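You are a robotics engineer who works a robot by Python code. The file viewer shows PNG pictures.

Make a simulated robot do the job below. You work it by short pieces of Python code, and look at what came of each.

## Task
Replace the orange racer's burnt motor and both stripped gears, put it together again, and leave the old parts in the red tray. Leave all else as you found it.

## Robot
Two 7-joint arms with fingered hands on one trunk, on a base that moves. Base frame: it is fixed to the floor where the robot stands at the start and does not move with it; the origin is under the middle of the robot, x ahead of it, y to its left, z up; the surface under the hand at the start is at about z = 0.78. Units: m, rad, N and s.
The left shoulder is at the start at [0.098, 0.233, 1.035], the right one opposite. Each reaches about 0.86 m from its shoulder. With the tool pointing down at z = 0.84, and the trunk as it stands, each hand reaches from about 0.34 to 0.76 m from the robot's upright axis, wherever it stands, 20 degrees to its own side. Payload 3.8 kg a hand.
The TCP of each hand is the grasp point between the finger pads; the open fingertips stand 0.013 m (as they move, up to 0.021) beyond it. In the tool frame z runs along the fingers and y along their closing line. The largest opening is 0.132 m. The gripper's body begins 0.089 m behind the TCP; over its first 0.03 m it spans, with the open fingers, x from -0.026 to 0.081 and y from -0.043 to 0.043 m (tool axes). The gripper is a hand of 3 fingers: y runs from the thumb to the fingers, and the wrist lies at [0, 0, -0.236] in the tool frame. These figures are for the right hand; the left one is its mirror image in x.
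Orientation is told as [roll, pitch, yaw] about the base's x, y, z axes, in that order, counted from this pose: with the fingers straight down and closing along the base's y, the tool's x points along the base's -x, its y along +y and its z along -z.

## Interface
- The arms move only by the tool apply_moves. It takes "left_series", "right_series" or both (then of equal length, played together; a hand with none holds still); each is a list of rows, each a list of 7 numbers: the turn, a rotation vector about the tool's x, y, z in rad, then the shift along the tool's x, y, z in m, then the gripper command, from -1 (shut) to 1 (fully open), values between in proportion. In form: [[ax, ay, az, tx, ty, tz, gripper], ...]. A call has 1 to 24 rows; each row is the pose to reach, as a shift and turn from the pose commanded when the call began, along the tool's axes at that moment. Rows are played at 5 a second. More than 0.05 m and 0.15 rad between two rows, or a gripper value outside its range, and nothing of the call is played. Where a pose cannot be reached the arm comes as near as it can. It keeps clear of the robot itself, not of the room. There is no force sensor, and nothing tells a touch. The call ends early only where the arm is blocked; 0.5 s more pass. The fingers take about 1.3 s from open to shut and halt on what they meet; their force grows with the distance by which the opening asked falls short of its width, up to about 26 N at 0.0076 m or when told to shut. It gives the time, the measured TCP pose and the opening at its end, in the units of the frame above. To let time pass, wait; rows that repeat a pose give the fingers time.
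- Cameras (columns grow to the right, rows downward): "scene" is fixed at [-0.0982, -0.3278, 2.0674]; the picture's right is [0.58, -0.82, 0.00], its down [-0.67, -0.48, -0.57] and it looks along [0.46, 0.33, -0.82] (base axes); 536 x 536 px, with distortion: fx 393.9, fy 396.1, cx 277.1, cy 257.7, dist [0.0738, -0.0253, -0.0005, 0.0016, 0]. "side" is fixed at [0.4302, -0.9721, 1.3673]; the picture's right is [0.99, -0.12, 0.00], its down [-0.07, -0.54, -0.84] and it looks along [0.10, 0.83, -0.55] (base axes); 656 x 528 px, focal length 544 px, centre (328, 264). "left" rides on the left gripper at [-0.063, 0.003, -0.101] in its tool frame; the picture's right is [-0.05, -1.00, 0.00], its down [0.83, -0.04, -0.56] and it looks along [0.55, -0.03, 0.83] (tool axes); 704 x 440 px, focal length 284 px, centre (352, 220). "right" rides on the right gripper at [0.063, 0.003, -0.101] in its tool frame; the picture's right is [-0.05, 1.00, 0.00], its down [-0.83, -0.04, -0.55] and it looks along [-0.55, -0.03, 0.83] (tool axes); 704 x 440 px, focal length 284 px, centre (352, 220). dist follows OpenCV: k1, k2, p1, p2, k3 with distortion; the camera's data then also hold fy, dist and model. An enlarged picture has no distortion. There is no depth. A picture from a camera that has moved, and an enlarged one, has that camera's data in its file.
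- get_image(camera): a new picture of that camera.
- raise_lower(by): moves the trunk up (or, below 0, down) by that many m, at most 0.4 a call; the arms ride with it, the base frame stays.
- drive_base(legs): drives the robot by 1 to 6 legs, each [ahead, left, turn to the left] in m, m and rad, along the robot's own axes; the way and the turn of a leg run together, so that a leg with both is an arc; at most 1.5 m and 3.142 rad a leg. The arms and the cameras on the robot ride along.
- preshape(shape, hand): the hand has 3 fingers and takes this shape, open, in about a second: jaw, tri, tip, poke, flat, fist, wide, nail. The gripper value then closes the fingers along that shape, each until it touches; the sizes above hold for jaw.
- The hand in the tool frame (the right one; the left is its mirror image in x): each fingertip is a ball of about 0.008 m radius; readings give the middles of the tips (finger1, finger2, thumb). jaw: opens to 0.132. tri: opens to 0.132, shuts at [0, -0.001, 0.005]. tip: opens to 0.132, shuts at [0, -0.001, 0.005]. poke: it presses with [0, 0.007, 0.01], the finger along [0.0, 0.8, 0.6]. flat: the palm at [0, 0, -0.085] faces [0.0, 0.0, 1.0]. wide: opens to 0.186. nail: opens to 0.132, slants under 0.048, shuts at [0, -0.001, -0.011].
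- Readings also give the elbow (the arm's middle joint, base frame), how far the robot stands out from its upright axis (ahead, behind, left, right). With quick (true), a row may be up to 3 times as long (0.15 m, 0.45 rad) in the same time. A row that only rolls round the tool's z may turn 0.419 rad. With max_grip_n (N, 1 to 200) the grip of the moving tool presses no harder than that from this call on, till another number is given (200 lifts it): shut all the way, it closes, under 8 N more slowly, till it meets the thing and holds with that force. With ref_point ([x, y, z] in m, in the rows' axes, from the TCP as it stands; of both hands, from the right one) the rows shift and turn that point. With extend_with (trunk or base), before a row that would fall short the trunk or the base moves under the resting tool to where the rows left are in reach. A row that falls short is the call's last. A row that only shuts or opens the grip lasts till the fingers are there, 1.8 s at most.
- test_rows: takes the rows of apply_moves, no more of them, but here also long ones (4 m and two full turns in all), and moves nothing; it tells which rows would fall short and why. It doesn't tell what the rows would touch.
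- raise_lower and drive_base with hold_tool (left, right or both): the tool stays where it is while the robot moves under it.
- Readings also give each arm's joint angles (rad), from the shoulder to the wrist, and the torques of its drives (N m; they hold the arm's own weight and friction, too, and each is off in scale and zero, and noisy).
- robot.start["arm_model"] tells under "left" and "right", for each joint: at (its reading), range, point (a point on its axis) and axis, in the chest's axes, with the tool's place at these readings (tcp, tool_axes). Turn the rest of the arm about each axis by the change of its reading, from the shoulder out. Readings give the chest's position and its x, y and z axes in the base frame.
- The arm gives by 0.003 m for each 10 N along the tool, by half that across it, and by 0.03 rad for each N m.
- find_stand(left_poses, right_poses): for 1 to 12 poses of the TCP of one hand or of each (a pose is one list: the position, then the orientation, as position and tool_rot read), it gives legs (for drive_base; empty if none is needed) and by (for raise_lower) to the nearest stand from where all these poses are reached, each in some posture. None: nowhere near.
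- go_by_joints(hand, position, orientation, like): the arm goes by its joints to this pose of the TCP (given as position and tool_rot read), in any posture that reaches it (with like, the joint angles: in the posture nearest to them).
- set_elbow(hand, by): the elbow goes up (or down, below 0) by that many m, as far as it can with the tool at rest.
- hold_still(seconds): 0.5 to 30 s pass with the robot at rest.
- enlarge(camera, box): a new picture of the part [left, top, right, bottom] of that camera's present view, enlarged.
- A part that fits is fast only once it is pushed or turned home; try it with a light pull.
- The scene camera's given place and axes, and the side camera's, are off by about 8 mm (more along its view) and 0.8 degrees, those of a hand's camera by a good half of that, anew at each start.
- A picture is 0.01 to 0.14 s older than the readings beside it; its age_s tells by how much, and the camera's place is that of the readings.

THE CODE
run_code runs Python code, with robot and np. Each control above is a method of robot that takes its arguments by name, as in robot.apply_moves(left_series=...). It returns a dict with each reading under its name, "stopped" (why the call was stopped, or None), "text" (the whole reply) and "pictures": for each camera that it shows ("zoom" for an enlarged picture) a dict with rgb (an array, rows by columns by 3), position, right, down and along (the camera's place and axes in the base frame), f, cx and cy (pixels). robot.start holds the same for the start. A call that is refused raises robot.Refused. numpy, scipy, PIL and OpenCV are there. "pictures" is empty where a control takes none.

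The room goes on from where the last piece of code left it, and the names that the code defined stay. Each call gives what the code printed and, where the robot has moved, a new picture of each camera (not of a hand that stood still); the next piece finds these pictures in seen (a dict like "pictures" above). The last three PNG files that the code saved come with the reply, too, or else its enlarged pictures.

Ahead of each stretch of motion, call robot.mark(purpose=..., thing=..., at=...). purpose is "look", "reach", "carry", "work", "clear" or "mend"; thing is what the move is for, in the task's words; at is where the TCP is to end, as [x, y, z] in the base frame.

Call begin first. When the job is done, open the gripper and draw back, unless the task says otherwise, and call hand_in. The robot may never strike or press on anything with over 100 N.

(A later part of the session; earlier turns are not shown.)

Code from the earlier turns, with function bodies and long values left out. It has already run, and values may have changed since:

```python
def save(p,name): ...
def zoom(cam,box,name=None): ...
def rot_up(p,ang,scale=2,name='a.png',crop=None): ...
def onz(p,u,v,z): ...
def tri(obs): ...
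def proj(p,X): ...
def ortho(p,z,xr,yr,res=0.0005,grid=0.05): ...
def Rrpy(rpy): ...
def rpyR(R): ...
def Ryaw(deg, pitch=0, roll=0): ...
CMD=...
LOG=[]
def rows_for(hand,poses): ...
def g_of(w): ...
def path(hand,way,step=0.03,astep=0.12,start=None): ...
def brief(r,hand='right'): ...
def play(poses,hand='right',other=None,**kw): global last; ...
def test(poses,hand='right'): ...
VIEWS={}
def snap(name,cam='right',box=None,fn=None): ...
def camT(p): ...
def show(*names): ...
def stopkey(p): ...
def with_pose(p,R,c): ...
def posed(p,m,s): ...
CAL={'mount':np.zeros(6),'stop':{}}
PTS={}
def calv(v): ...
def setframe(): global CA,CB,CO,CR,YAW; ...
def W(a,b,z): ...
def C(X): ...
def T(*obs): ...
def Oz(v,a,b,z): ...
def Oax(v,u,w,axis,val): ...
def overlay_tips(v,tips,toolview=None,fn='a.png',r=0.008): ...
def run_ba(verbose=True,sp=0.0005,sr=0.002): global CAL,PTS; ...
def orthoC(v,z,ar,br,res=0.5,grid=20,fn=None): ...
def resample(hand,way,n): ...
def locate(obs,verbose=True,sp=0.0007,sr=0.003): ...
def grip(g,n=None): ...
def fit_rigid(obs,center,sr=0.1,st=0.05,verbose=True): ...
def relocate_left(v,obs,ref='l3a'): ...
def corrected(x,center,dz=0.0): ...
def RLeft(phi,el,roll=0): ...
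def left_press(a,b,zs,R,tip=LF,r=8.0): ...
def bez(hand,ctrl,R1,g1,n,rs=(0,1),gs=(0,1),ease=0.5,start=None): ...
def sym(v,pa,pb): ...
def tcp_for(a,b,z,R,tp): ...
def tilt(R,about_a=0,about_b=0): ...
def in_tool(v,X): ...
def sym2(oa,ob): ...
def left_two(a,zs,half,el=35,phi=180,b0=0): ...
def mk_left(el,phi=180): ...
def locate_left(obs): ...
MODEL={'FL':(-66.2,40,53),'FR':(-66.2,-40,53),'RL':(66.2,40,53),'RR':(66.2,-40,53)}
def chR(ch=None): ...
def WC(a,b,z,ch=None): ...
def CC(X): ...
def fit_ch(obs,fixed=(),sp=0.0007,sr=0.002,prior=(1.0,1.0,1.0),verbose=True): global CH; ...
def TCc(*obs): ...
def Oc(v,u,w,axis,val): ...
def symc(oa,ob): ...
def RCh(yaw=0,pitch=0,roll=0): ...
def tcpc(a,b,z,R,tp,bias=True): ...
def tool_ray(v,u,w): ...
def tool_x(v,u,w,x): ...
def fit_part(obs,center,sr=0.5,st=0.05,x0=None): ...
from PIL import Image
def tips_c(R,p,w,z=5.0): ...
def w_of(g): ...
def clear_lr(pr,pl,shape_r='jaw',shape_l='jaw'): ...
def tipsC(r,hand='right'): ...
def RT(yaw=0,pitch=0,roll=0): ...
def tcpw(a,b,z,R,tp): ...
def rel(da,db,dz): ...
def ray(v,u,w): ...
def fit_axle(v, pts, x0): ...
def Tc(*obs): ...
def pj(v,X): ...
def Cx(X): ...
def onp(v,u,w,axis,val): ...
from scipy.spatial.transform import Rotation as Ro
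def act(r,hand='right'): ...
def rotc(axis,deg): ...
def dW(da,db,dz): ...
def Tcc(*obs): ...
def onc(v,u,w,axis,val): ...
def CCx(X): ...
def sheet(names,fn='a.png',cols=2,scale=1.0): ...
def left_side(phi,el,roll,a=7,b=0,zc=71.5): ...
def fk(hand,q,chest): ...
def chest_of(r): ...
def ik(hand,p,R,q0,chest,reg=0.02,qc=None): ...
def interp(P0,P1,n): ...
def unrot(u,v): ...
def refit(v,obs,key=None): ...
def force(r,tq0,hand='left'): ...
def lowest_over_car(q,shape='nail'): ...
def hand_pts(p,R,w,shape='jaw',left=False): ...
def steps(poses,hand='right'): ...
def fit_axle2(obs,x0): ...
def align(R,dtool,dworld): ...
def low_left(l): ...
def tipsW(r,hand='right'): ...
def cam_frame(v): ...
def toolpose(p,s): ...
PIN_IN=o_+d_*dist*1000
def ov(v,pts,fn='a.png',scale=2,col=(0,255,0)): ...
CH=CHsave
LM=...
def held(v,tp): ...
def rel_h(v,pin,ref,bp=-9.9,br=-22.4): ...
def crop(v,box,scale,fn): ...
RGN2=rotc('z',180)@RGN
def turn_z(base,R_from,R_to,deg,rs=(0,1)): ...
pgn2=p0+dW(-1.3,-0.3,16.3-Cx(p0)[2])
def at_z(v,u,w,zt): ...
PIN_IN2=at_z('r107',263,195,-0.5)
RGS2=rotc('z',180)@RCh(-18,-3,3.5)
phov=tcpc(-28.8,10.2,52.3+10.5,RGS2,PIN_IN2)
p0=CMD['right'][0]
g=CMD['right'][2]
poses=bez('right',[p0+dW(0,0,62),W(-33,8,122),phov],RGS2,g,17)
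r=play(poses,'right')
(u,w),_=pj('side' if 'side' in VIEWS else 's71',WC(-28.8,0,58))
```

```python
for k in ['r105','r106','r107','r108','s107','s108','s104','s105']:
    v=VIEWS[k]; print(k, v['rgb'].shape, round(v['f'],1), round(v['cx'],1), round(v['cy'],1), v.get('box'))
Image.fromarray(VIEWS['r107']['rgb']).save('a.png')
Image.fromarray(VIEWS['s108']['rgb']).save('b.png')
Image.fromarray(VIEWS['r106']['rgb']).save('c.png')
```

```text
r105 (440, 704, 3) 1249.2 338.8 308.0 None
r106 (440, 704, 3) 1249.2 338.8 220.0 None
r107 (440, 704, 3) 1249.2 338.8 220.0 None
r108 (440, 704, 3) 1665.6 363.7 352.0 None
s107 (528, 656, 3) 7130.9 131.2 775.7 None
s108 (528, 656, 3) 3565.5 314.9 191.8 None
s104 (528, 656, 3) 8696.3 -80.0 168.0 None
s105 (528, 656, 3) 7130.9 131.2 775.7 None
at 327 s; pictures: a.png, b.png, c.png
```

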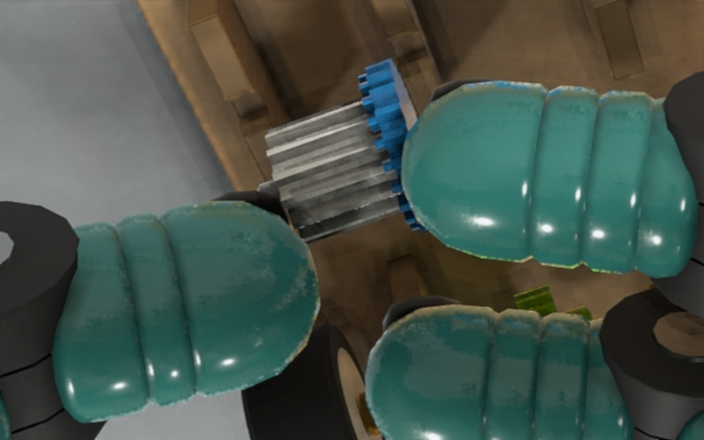

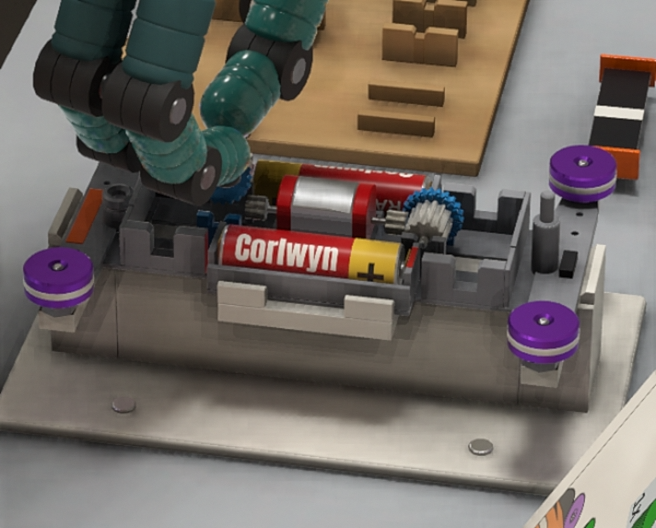

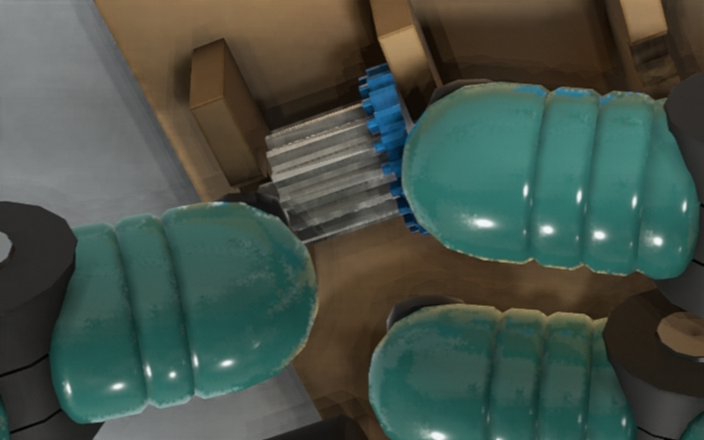

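```python
p=snap('r110','right',[275,170,435,270],None)
A=Image.fromarray(VIEWS['r107']['rgb']).crop((200,30,520,300)).resize((960,810),Image.LANCZOS)
B=Image.fromarray(VIEWS['r110']['rgb']).crop((200,30,520,300)).resize((960,810),Image.LANCZOS)
im=Image.new('RGB',(1920,810)); im.paste(A,(0,0)); im.paste(B,(960,0)); im.save('a.png')
p=snap('s110','side',None,None)
(u,w),_=pj('s110',WC(-28.8,0,58)); print(u,w)
u=int(u);w=int(w)
p=snap('s110z','side',[u-25,w-20,u+25,w+20],'b.png')
p=snap('c110','scene',None,None)
(u,w),_=pj('c110',WC(-28.8,0,58)); print(u,w)
u=int(u);w=int(w)
p=snap('c110z','scene',[u-25,w-25,u+25,w+25],'c.png')
```

```text
314.3978061218925 262.8862700000251
336.6046915341752 322.98799278385013
at 327 s; pictures: a.png, b.png, c.png
```

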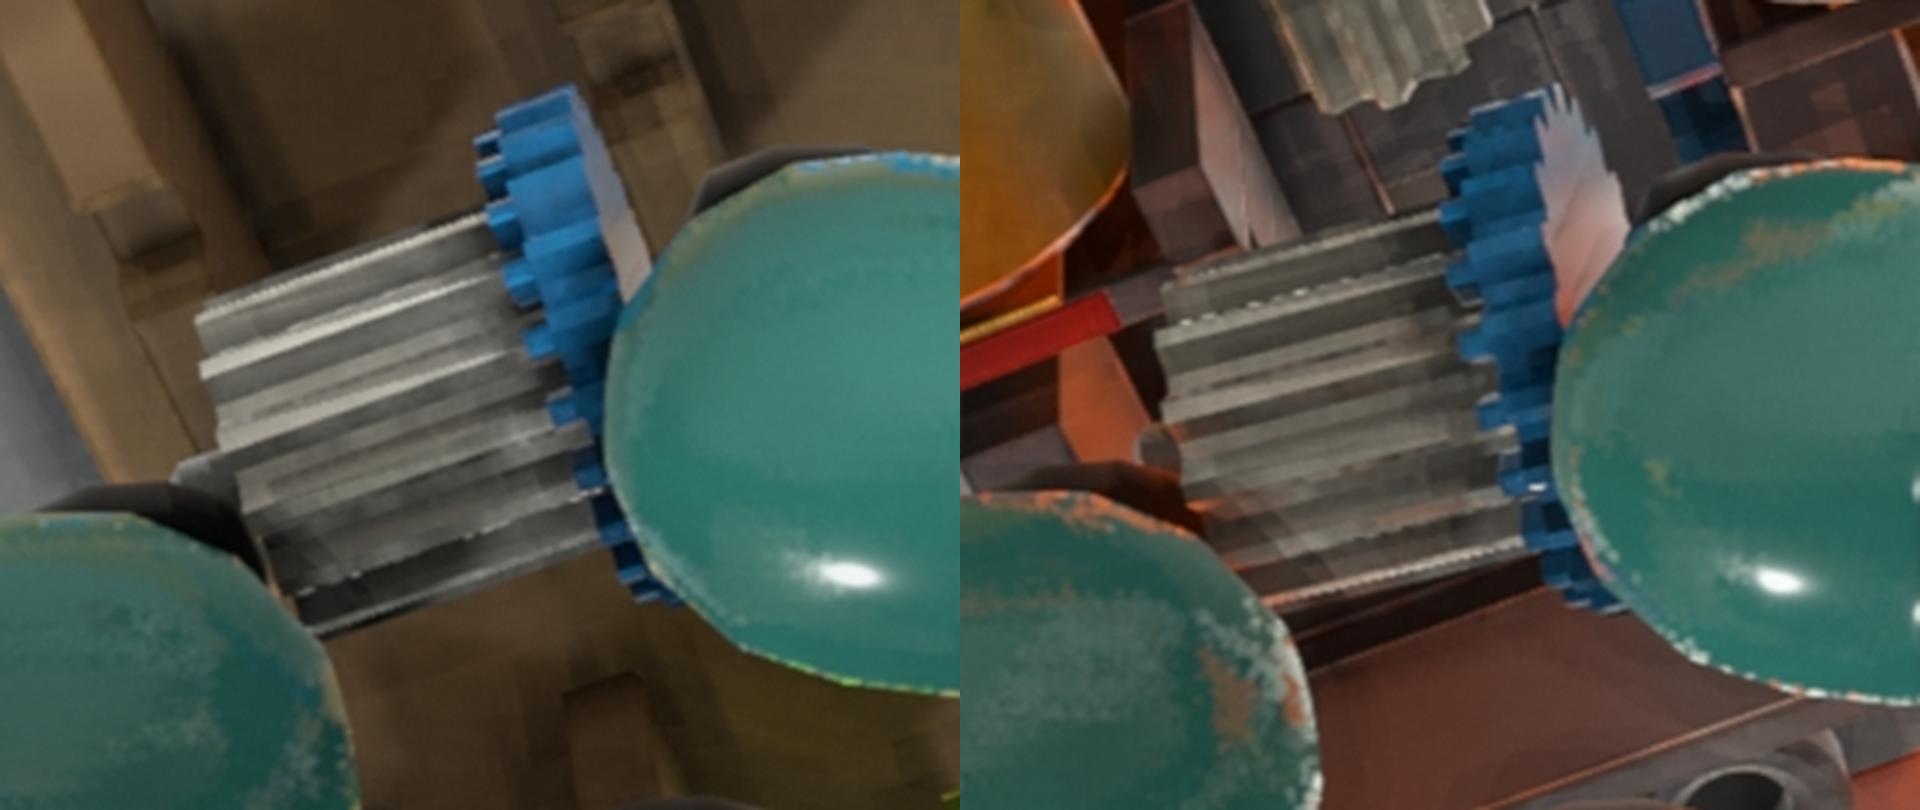

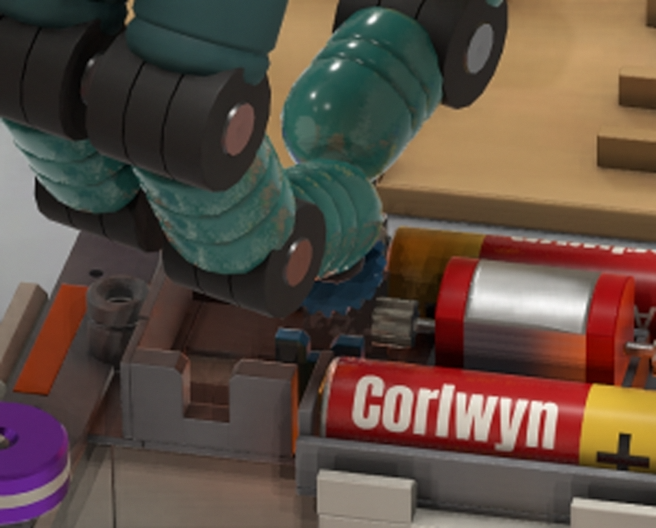

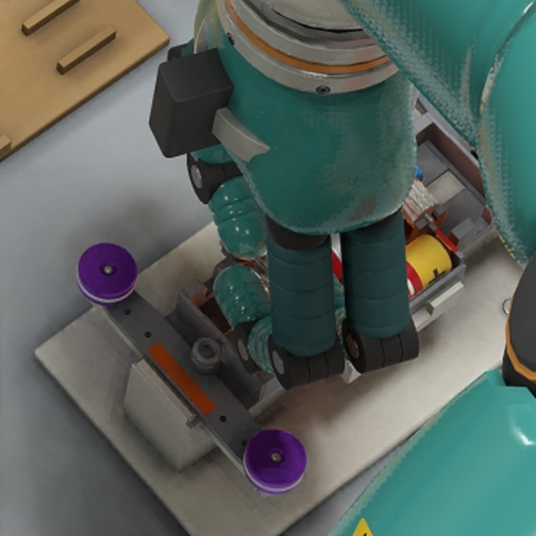

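```python
LMF=[(-a,-b,z) for a,b,z in LM]
print(CAL['stop'].get(stopkey(VIEWS['r108'])), stopkey(VIEWS['r108']), stopkey(VIEWS['r109']))
pa,Ra=act(last,'right'); pc,Rc,_=CMD['right']
print('act-cmd',np.round(CCx(pa)-CCx(pc),2), np.round(np.degrees(Ro.from_matrix(Ra@Rc.T).as_rotvec()@CR),2))
print(np.round(last['right_joints'],3) if 'right_joints' in last else [k for k in last])
print(tipsC(last))
p=snap('r110f','right',None,'b.png')
ov('r109',[WC(*q) for q in LMF],'a.png')
```

```text
None ('right', np.float64(0.5557), np.float64(-0.1703), np.float64(0.9408)) ('right', np.float64(0.5557), np.float64(-0.1703), np.float64(0.9408))
act-cmd [-2.08  0.97  0.17] [-0.16  0.01 -0.17]
['stopped', 'text', 't', 'left_position', 'left_tool_rot', 'left_grip_width', 'left_shape', 'left_fingertips', 'left_joint angles', 'left_joint torques', 'left_elbow', 'right_position', 'right_tool_rot', 'right_grip_width', 'right_shape', 'right_fingertips', 'right_joint angles', 'right_joint torques', 'right_elbow', "right joints allow a turn about the tool's z of", 'trunk travel left (down, up)', 'robot x, y, heading', 'stands out', 'chest position', 'chest axes', 'pictures']
[array([-27.8,  -9.5,  74.3]), array([-49.6,   0.8,  74.8]), array([-32.5,  16.7,  73.3])]
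at 327 s; pictures: b.png, a.png
```

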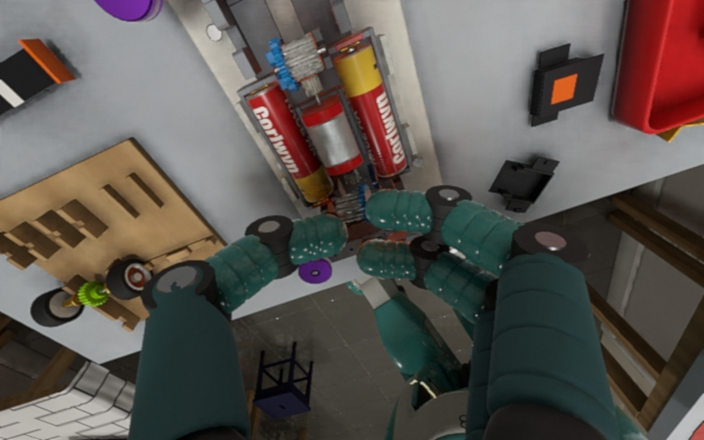

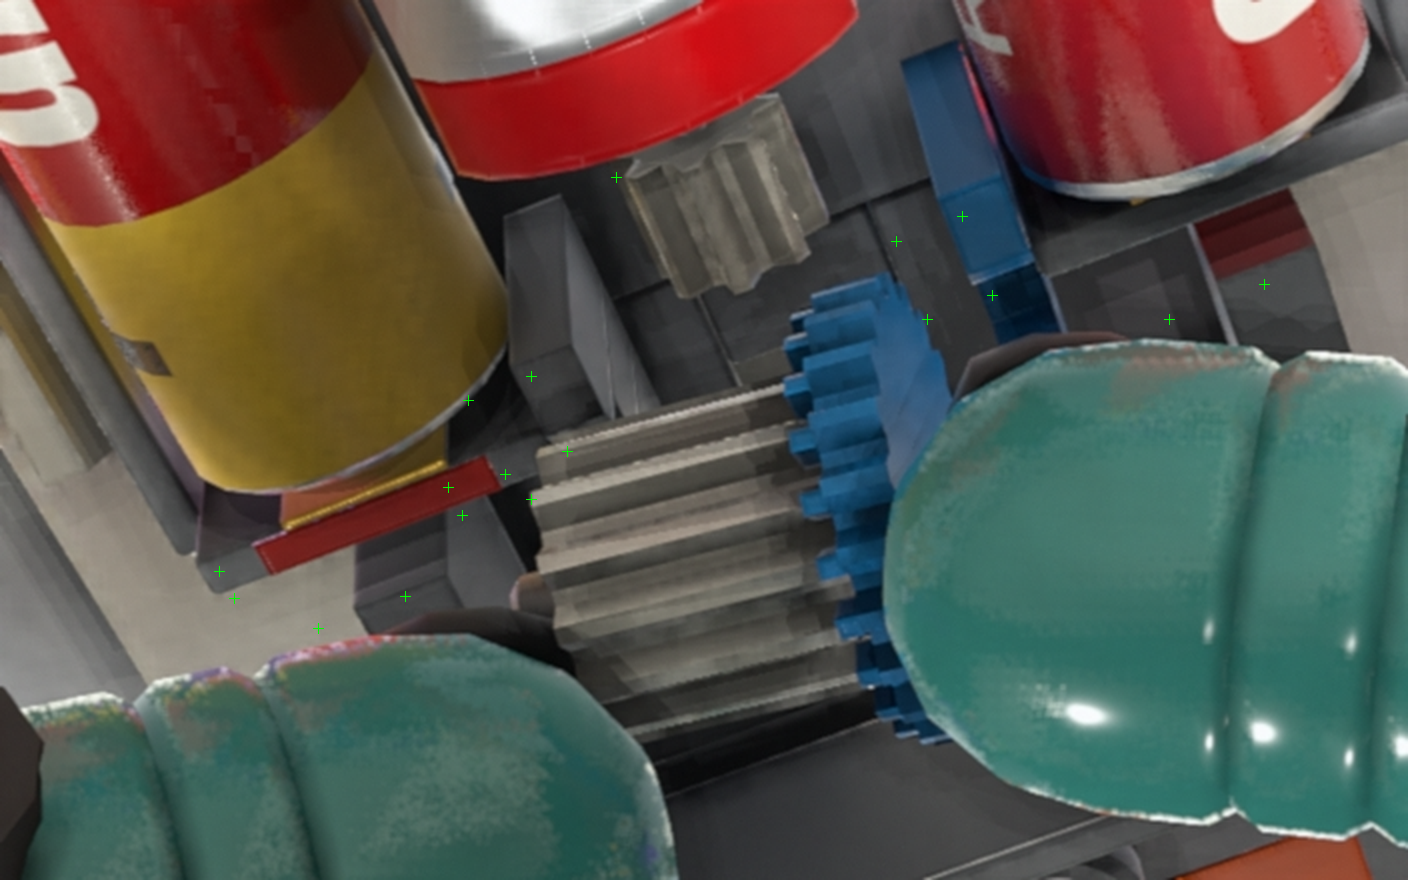

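```python
for k in ['scrFR','scrFL','scrRR','scrRL']:
    print(k, np.round(pj('r110f',PTS[k])[0],1))
print(MODEL)
p=snap('r110a','right',[190,10,350,110],None)
ov('r110a',[WC(*q) for q in LM]+[PTS['scrRL'],PTS['scrRR']],'a.png')
p=snap('r110b','right',[290,140,450,240],None)
ov('r110b',[WC(*q) for q in LMF]+[PTS['scrFL'],PTS['scrFR']],'b.png')
p=snap('r110c','right',[280,220,400,295],None)
ov('r110c',[WC(*MODEL[q]) for q in MODEL],'c.png')
```

```text
scrFR [419.1 163.3]
scrFL [310.3 204.8]
scrRR [362.1 -43.2]
scrRL [211.2  34.1]
{'FL': (-66.2, 40, 53), 'FR': (-66.2, -40, 53), 'RL': (66.2, 40, 53), 'RR': (66.2, -40, 53), 'cRRr': (52, -11.8, 62.7), 'cRRl': (52, 11.8, 62.7), 'cRFl': (20.4, 11.8, 62.7), 'cRFr': (20.4, -11.8, 62.7)}
at 327 s; pictures: a.png, b.png, c.png
```

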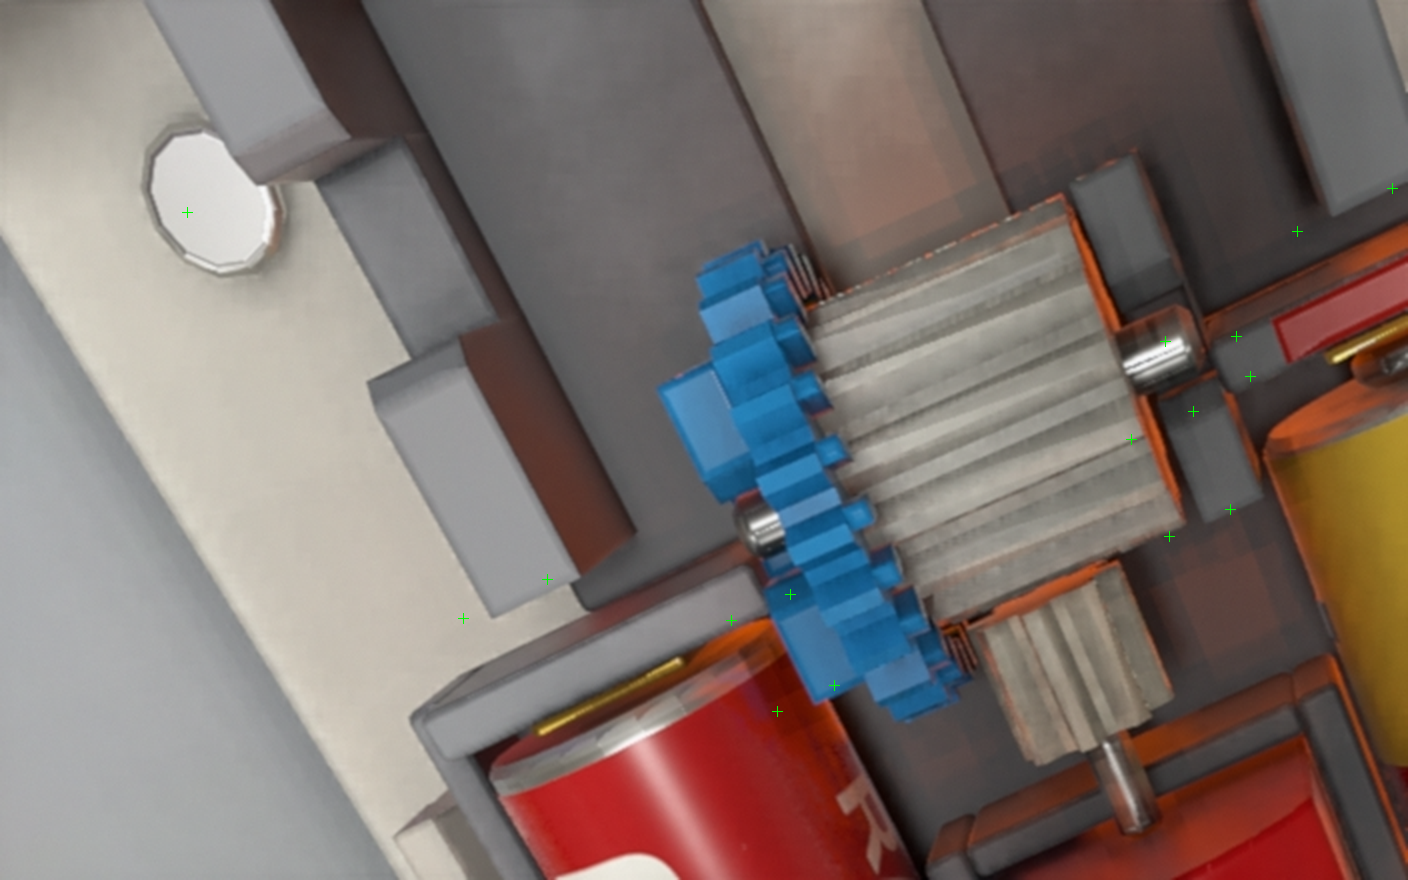

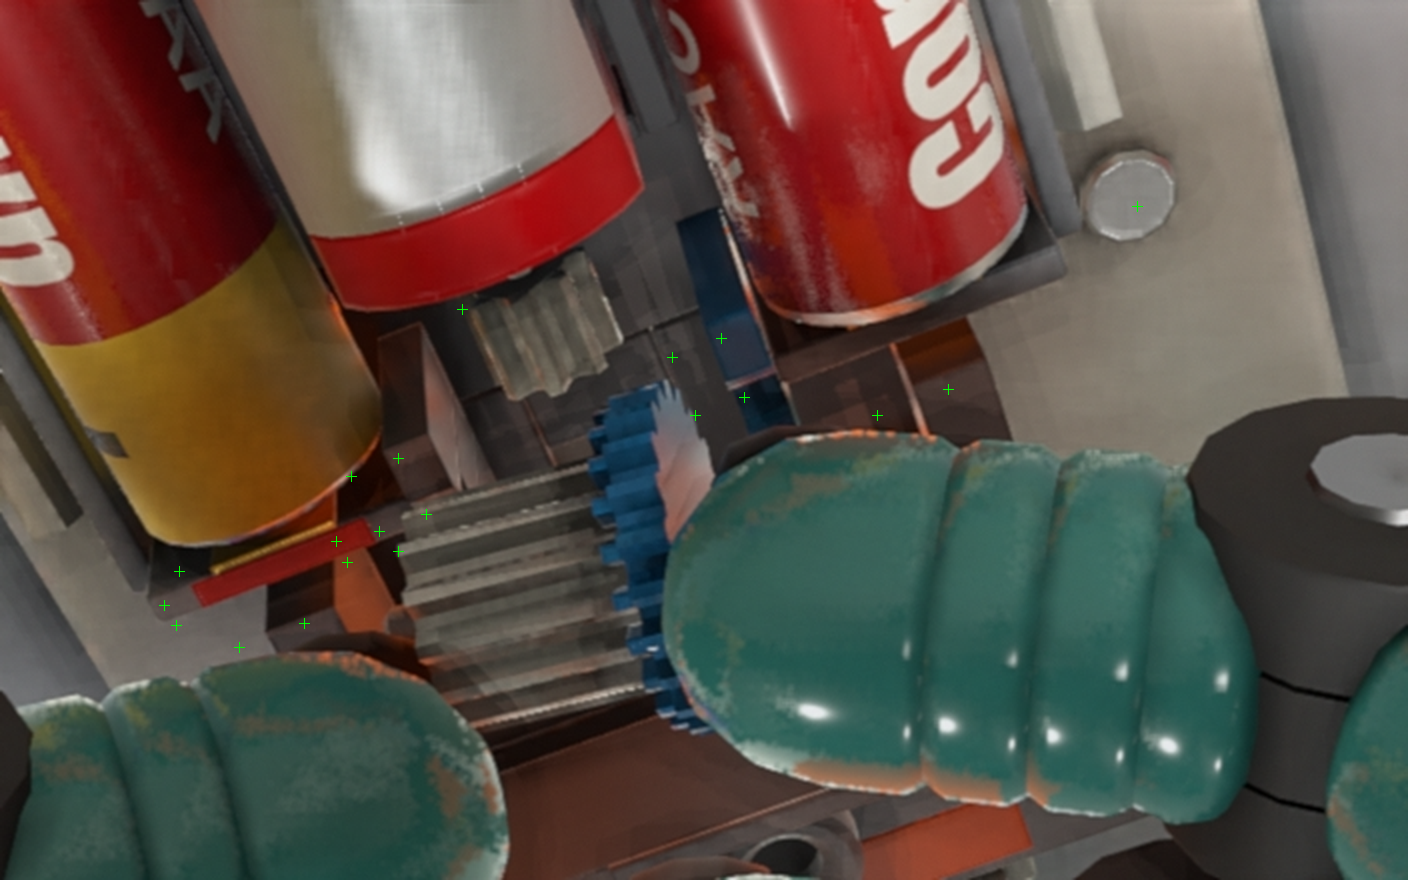

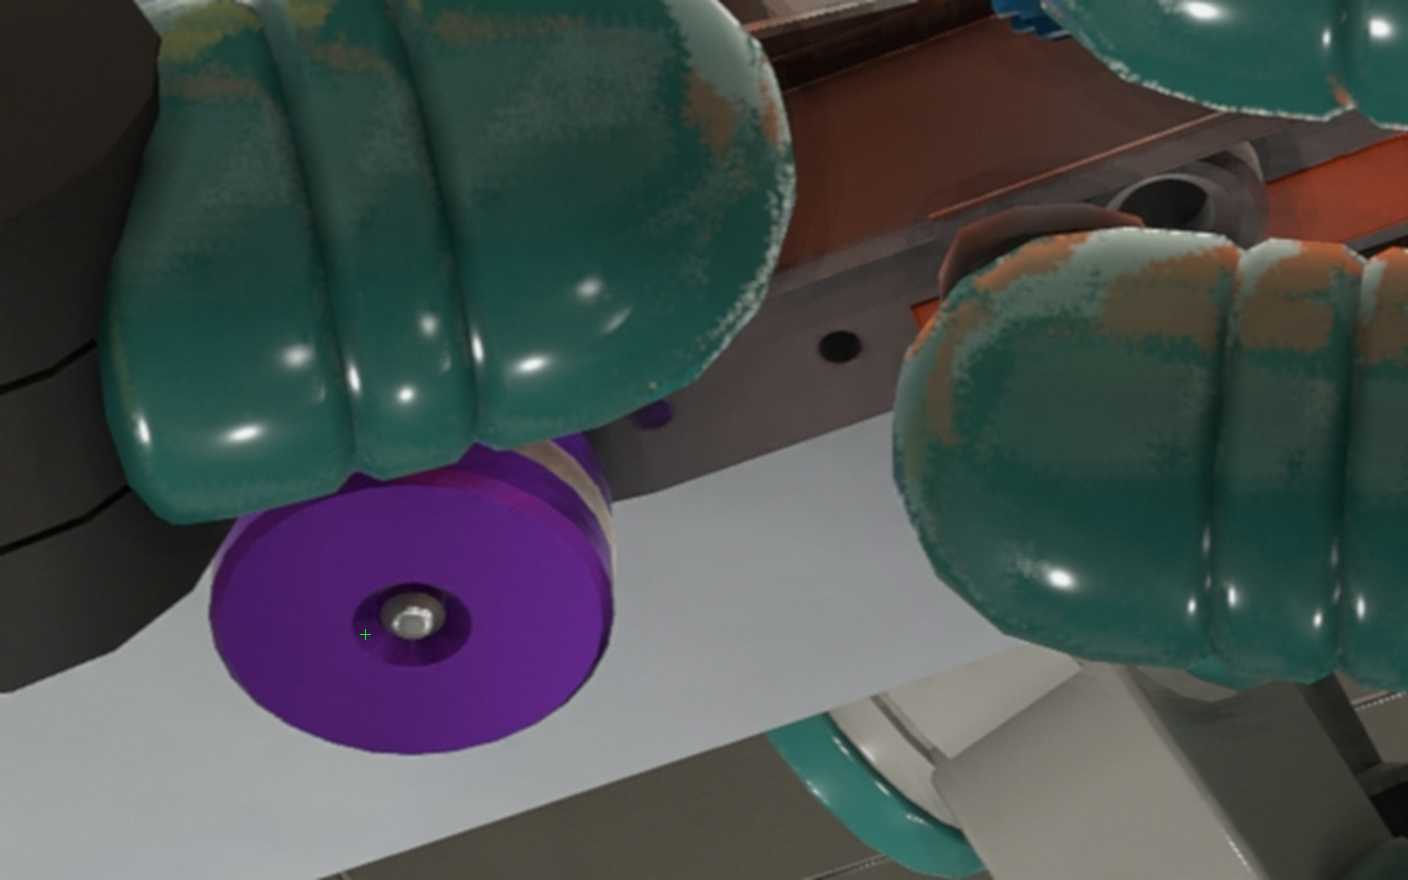

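```python
h=lambda u,w:(u/2-0.5,w/2-0.5)
obs=[('r110a',(23.1,-10,53.9),*h(1263,497)),('r110a',(23.1,-7.4,53.9),*h(1205,521)),('r110a',(26.7,-10,53.9),*h(1220,378)),('r110a',(23.1,10,53.9),*h(812,703)),
('r110a',(30.6,19.8,53.5),*h(493,617)),('r110a',(30.6,16,53.5),*h(578,578)),('r110a',(28.3,-12.6,53),*h(1272,320)),('r110a',(26.9,-12.6,53),*h(1288,362)),
('r109',(-26.9,22.4,53),*h(257,546)),('r109',(-28.3,22.4,53),*h(272,574)),('r109',(-28.3,12.6,53),*h(501,487)),('r109',(-26.9,12.6,53),*h(486,457)),
('r109',(-23.1,10,53.9),*h(512,368)),('r109',(-23.1,7.4,53.9),*h(574,346)),('r109',(-23.1,-7.4,53.9),*h(941,200)),('r109',(-23.1,-10,53.9),*h(1004,176)),('r109',(-26.7,-10,53.9),*h(1032,262)),('r109',(-26.7,-7.4,53.9),*h(972,283)),
('r110c','FL',*h(413,620)),('r110c',(-67,18,43.3),*h(840,346)),('r110c',(-67,27,43.3),*h(651,413))]
fx=[('r110a','scrRL',*h(213,200)),('r110b','scrFR',*h(1130,196))]
CH_before=CH.copy()
fit_ch(obs,fx,sp=0.002,sr=0.005)
print(held('r109',PIN_IN2))
ov('r109',[WC(*q) for q in LMF],'a.png')
```

```text
chassis [0.22 0.95 0.17] res [-1. -3. -2. -2.  1.  8.  0. -3.  4. -4.  3. -5. -3. -1. -3. -2.  3.  2.  4.  2.  1.  2.  2.  3. -0.  2.  0.  1. -3.  3. -2.  2. -1. -1. -3.  1. -1. -0. -4.
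 -2.  6. -5. -1.  0.  2.  1.]
  right rot mrad [-21.7  -1.4   8.1] shift [0.07 1.67 1.31]
(array([-28.59,  12.19,  63.47]), array([[ 0.8084, -0.584 , -0.0736],
       [-0.5882, -0.8063, -0.063 ],
       [-0.0225,  0.0942, -0.9953]]))
at 327 s; pictures: a.png
```

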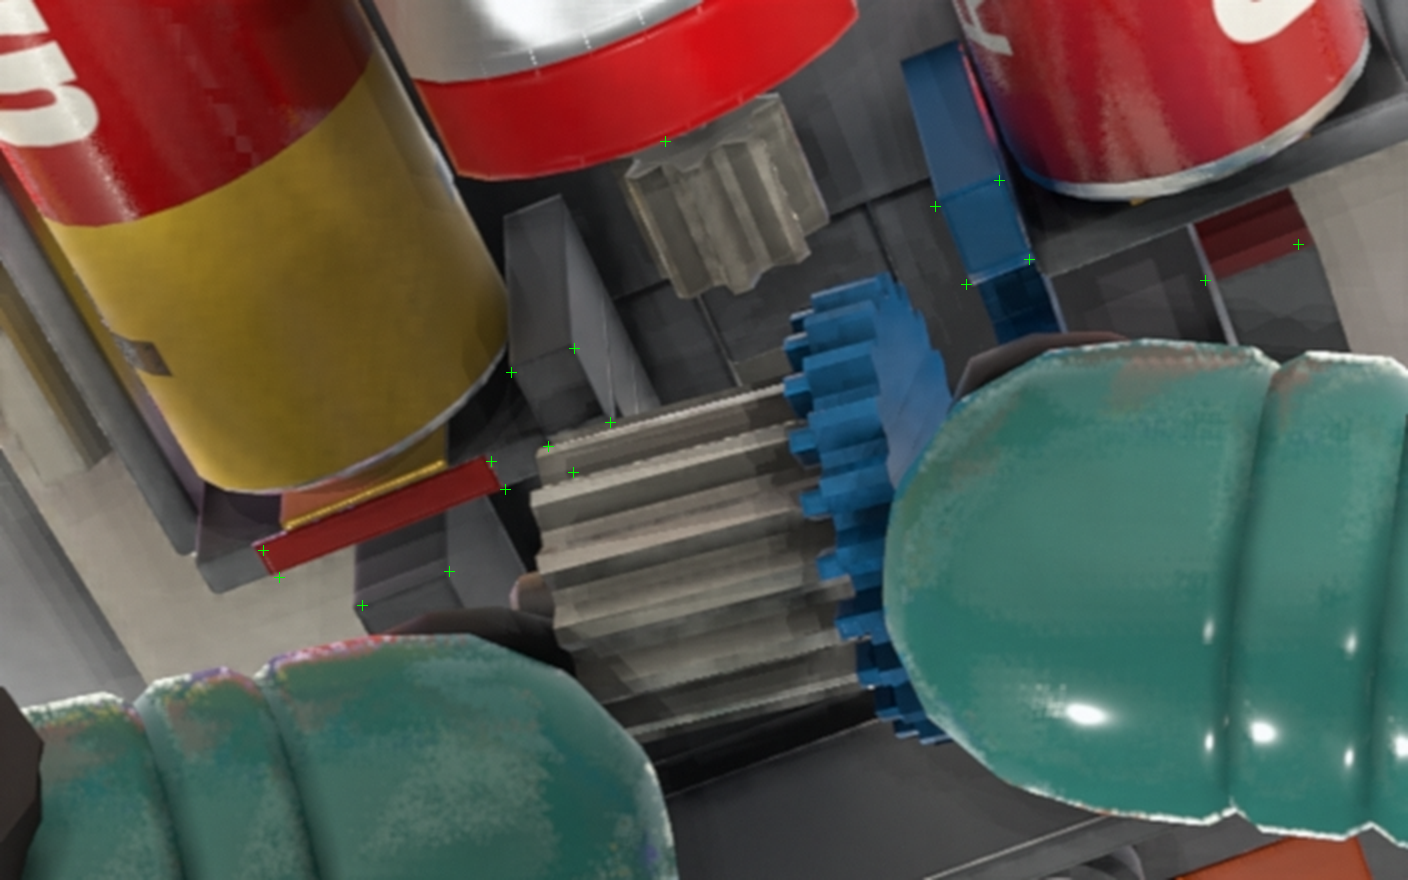

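```python
def gear_wire(v,c,ax,fn,scale=2,rs=5.45,rc=8.2,crop_=None,extra=()):
    # c centre (chassis mm), ax unit vector toward the crown
    from PIL import ImageDraw
    ax=np.array(ax,float); ax/=np.linalg.norm(ax); e1=np.cross(ax,[0,0,1]); e1/=np.linalg.norm(e1); e2=np.cross(ax,e1)
    im=Image.fromarray(VIEWS[v]['rgb']); im=im.resize((im.size[0]*scale,im.size[1]*scale),Image.LANCZOS); dr=ImageDraw.Draw(im)
    for s_,r_,col in [(-7.05,rs,(0,255,0)),(4.3,rc,(255,255,0)),(7.05,rc,(255,0,255)),(-10.2,1.1,(0,255,255)),(10.2,1.1,(0,255,255))]:
        P_=[(pj(v,WC(*(np.array(c)+ax*s_+r_*(np.cos(t)*e1+np.sin(t)*e2))))[0]+0.5)*scale for t in np.linspace(0,2*np.pi,49)]
        dr.line([tuple(q) for q in P_],fill=col)
    if crop_: im=im.crop(crop_)
    im.save(fn); return im
gear_wire('r110a',(28.8,0,52.3),(0,1,0),'a.png',crop_=(600,100,1350,800))
pin,Rt=held('r109',PIN_IN2)
RGS2_ax=Rt@ (RGS2.T@(chR()@np.array([0,-1,0.])))
axc=chR().T@RGS2_ax; print(axc)
crownc=pin+axc*17.25; print('crown back centre',crownc)
def gear_from(crownc,tilt,yaw):
    ax=np.array([np.sin(np.radians(yaw))*np.cos(np.radians(tilt)),-np.cos(np.radians(yaw))*np.cos(np.radians(tilt)),np.sin(np.radians(tilt))])
    return crownc-ax*7.05,ax
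t0=np.degrees(np.arcsin(axc[2])); y0=np.degrees(np.arctan2(axc[0],-axc[1])); print(t0,y0)
gear_wire('r109',*gear_from(crownc,t0+8.5,y0),'b.png',crop_=(420,200,1100,820))
```

```text
[ 0.0081 -0.9997  0.0217]
crown back centre [-28.4497  -5.0554  63.8439]
1.24214829350393 0.4659860467709094
at 327 s; pictures: a.png, b.png
```

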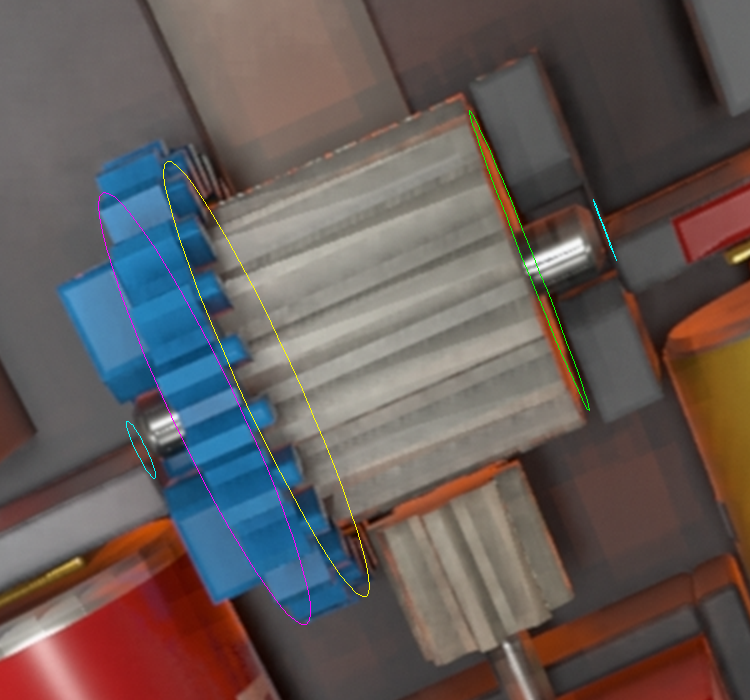

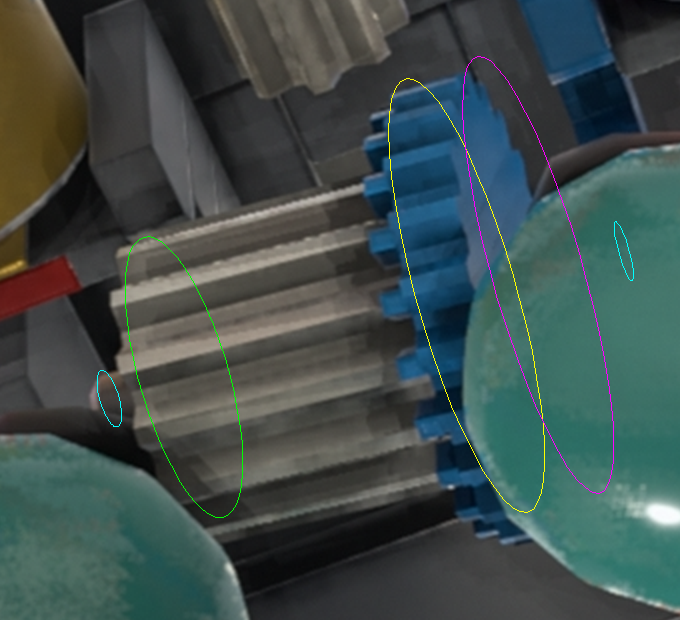

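```python
c_,ax_=gear_from(crownc+np.array([-0.55,0.6,0]),9.7,0.0)
A=gear_wire('r109',c_,ax_,'b.png',crop_=(420,200,1100,820),rs=5.9,rc=8.7)
B=gear_wire('r110a',(29.05,0,52.3),(0,1,0),'a.png',crop_=(600,140,1280,760),rs=5.9,rc=8.7)
im=Image.new('RGB',(1360,620)); im.paste(A,(0,0)); im.paste(B,(680,0)); im=im.resize((2040,930),Image.LANCZOS); im.save('a.png')
import os; os.remove('b.png')
print(c_,ax_)
# side check
ov('s110z',[WC(*q) for q in LMF[4:16]],'c.png')
```

```text
[-28.9997   2.4938  62.6561] [ 0.     -0.9857  0.1685]
at 327 s; pictures: c.png
```

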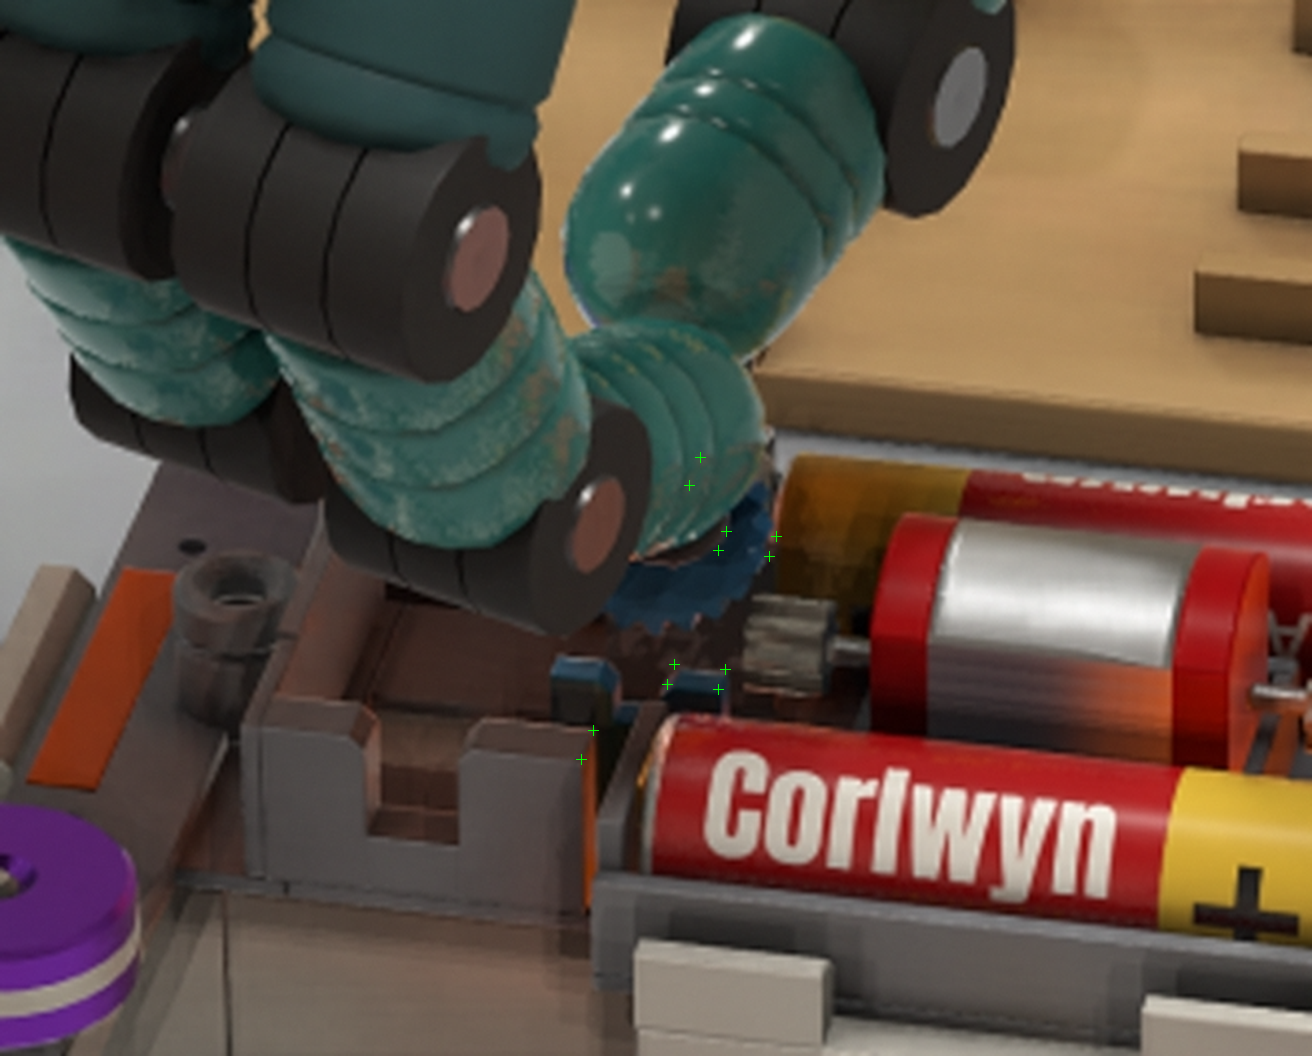

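```python
im.save('d.png')
gear_wire('s110z',c_,ax_,'e.png',crop_=(480,380,900,760),rs=5.9,rc=8.7).resize((1260,1140),Image.LANCZOS).save('e.png')
```

```text
at 327 s; pictures: e.png
```

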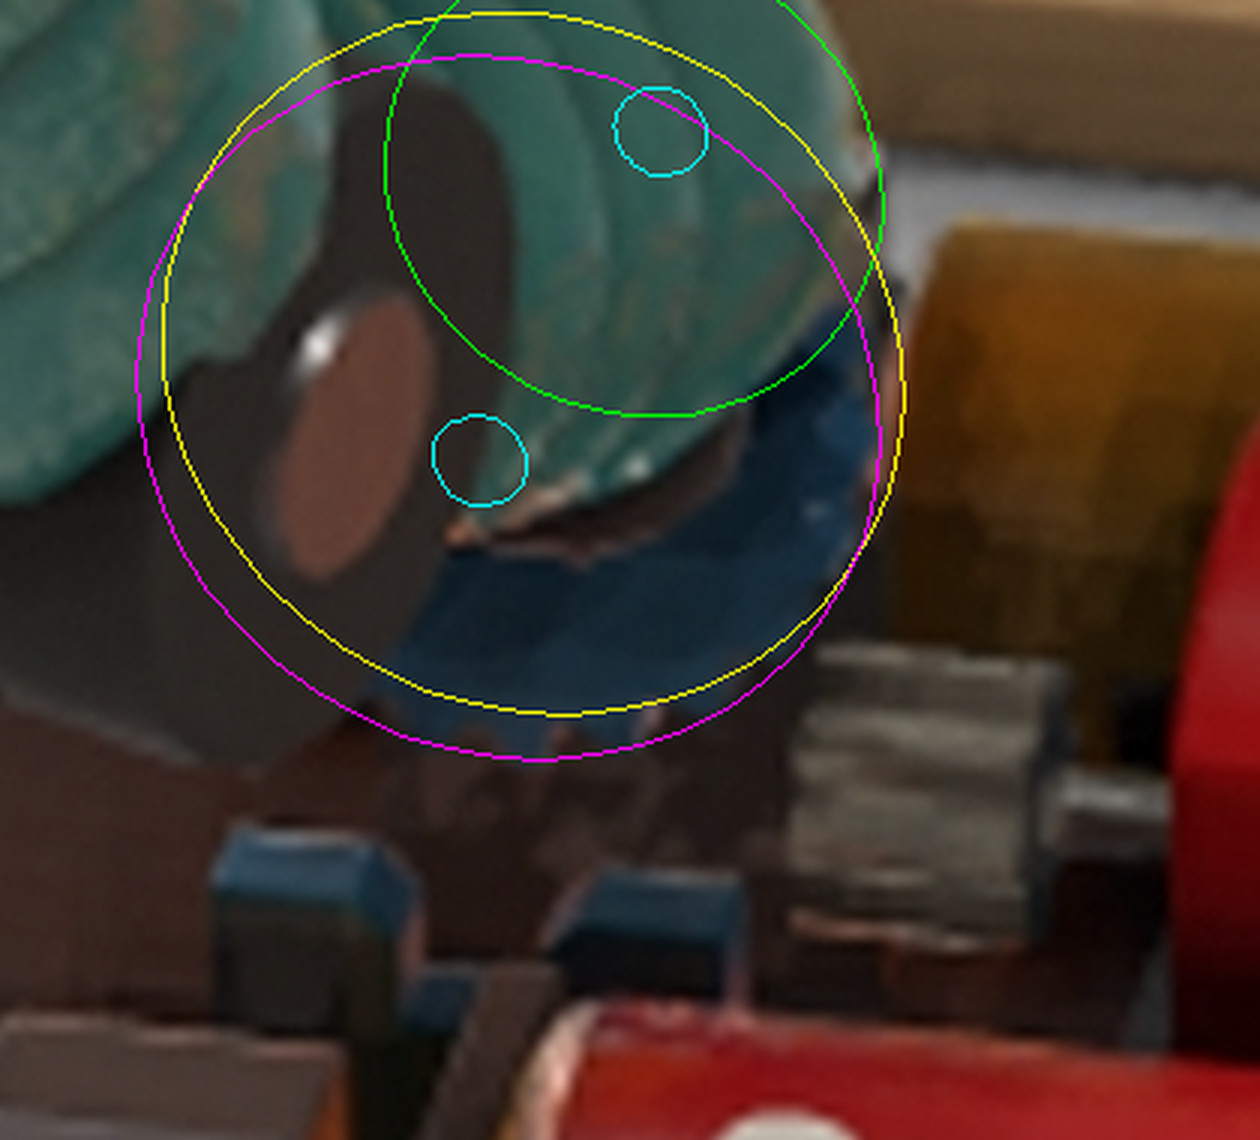

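```python
im.resize((1700,775),Image.LANCZOS).save('d.png')
# gear in the commanded tool frame
pt,Rt=toolpose(VIEWS['r109'],CAL['stop'][stopkey(VIEWS['r109'])])
GC_T=Rt.T@(WC(*c_)-pt)*1000; GAX_T=Rt.T@(chR()@ax_); print(GC_T,GAX_T)
pc,Rc,g_=CMD['right']
def moved(dc,tilt,yaw=0):
    # rigid move of the commanded pose about the gear centre
    Q=chR()@Ro.from_euler('z',yaw,degrees=True).as_matrix()@Ro.from_euler('x',tilt,degrees=True).as_matrix()@chR().T
    piv=WC(*c_)
    return (piv+Q@(pc-piv)+chR()@np.array(dc)/1000, Q@Rc, g_)
q1=moved((0.0,-2.4,0.3),9.5)
seq=bez('right',[q1[0]],q1[1],None,4)
print(steps(seq,'right')); print(test(seq,'right'))
q2=moved((0.0,-2.4,-10.0),9.5)
for t_ in last['right_fingertips']:
    print(np.round(CC(q2[0]+q2[1]@np.array(t_)),1))
print(last["right joints allow a turn about the tool's z of"], np.round(last['right_joint angles'],2))
```

```text
[5.8525 0.6504 1.1231] [ 0.3126  0.9459 -0.0868]
(np.float64(0.0007226708518699987), np.float64(0.04145156973486533))
every row is in reach
right fingertips at the last pose, as now bent (base frame): [[0.501, -0.157, 0.853], [0.484, -0.139, 0.856], [0.506, -0.13, 0.856]]
None
[-25.9 -14.4  61.9]
[-47.5  -3.9  64.1]
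[-30.1  11.7  65.3]
[0.0, -6.283] [ 2.86  0.82 -2.48  1.78  2.42 -0.96  3.02]
at 327 s; pictures: scene, side, d.png
```

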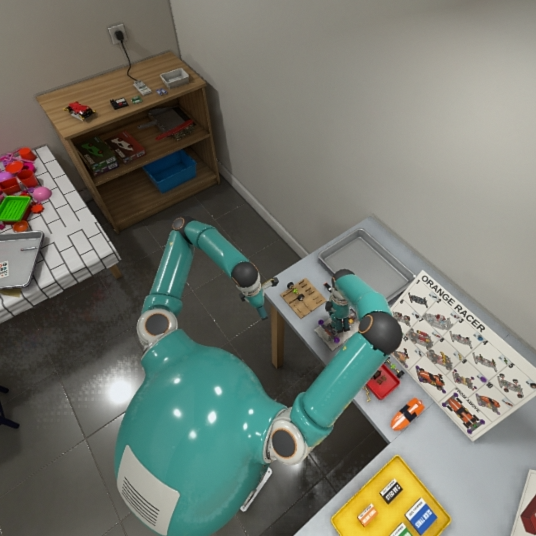

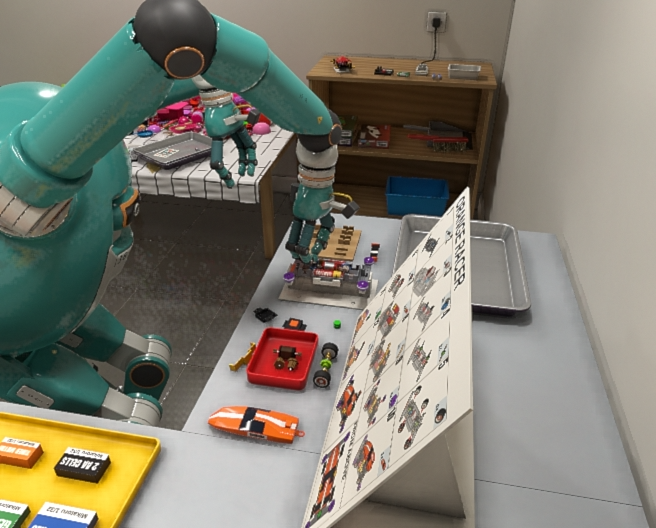

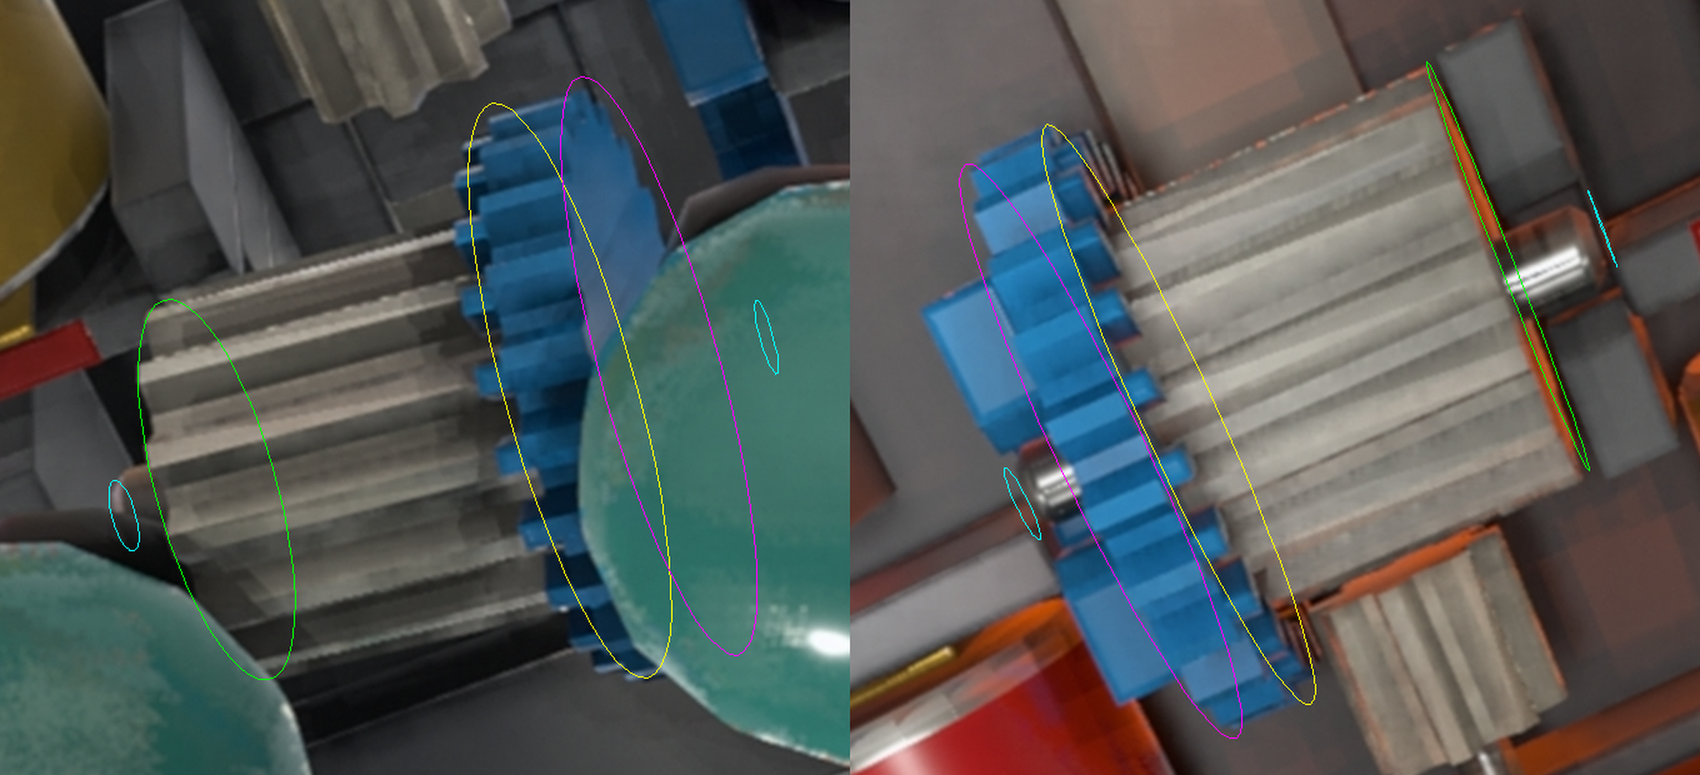

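```python
q1=moved((0.1,-2.3,0.0),8.5)
robot.mark(purpose='carry',thing='new front gear',at=list(q1[0]+dW(0,0,-9)))
r=play(bez('right',[q1[0]],q1[1],None,4),'right')
print(r['right_grip_width'])
p=snap('r111','right',[305,160,395,235],None)
CAL['stop'][stopkey(p)]=CAL['stop'][stopkey(VIEWS['r109'])].copy()
cc,Rt=held('r111',GC_T); axn=chR().T@(Rt@GAX_T); print(cc,axn)
ov('r111',[WC(*q) for q in LMF],'a.png')
gear_wire('r111',cc,axn,'b.png',crop_=(420,200,1100,820),rs=5.9,rc=8.7)
u,w=314,262
p=snap('s111','side',[u-25,w-20,u+25,w+20],None)
gear_wire('s111',cc,axn,'c.png',crop_=(380,330,1000,800),rs=5.9,rc=8.7)
```

```text
t 328.3 right pos [ 0.5001 -0.138   0.8432] err mm [1.2 0.6 0.5] rot err mrad [-1. -3. -2.] w 0.0042 stopped None
0.0042
[-28.9    0.41  62.42] [ 0.0003 -0.9998  0.0209]
at 328 s; pictures: scene, right, side, a.png, b.png, c.png
```

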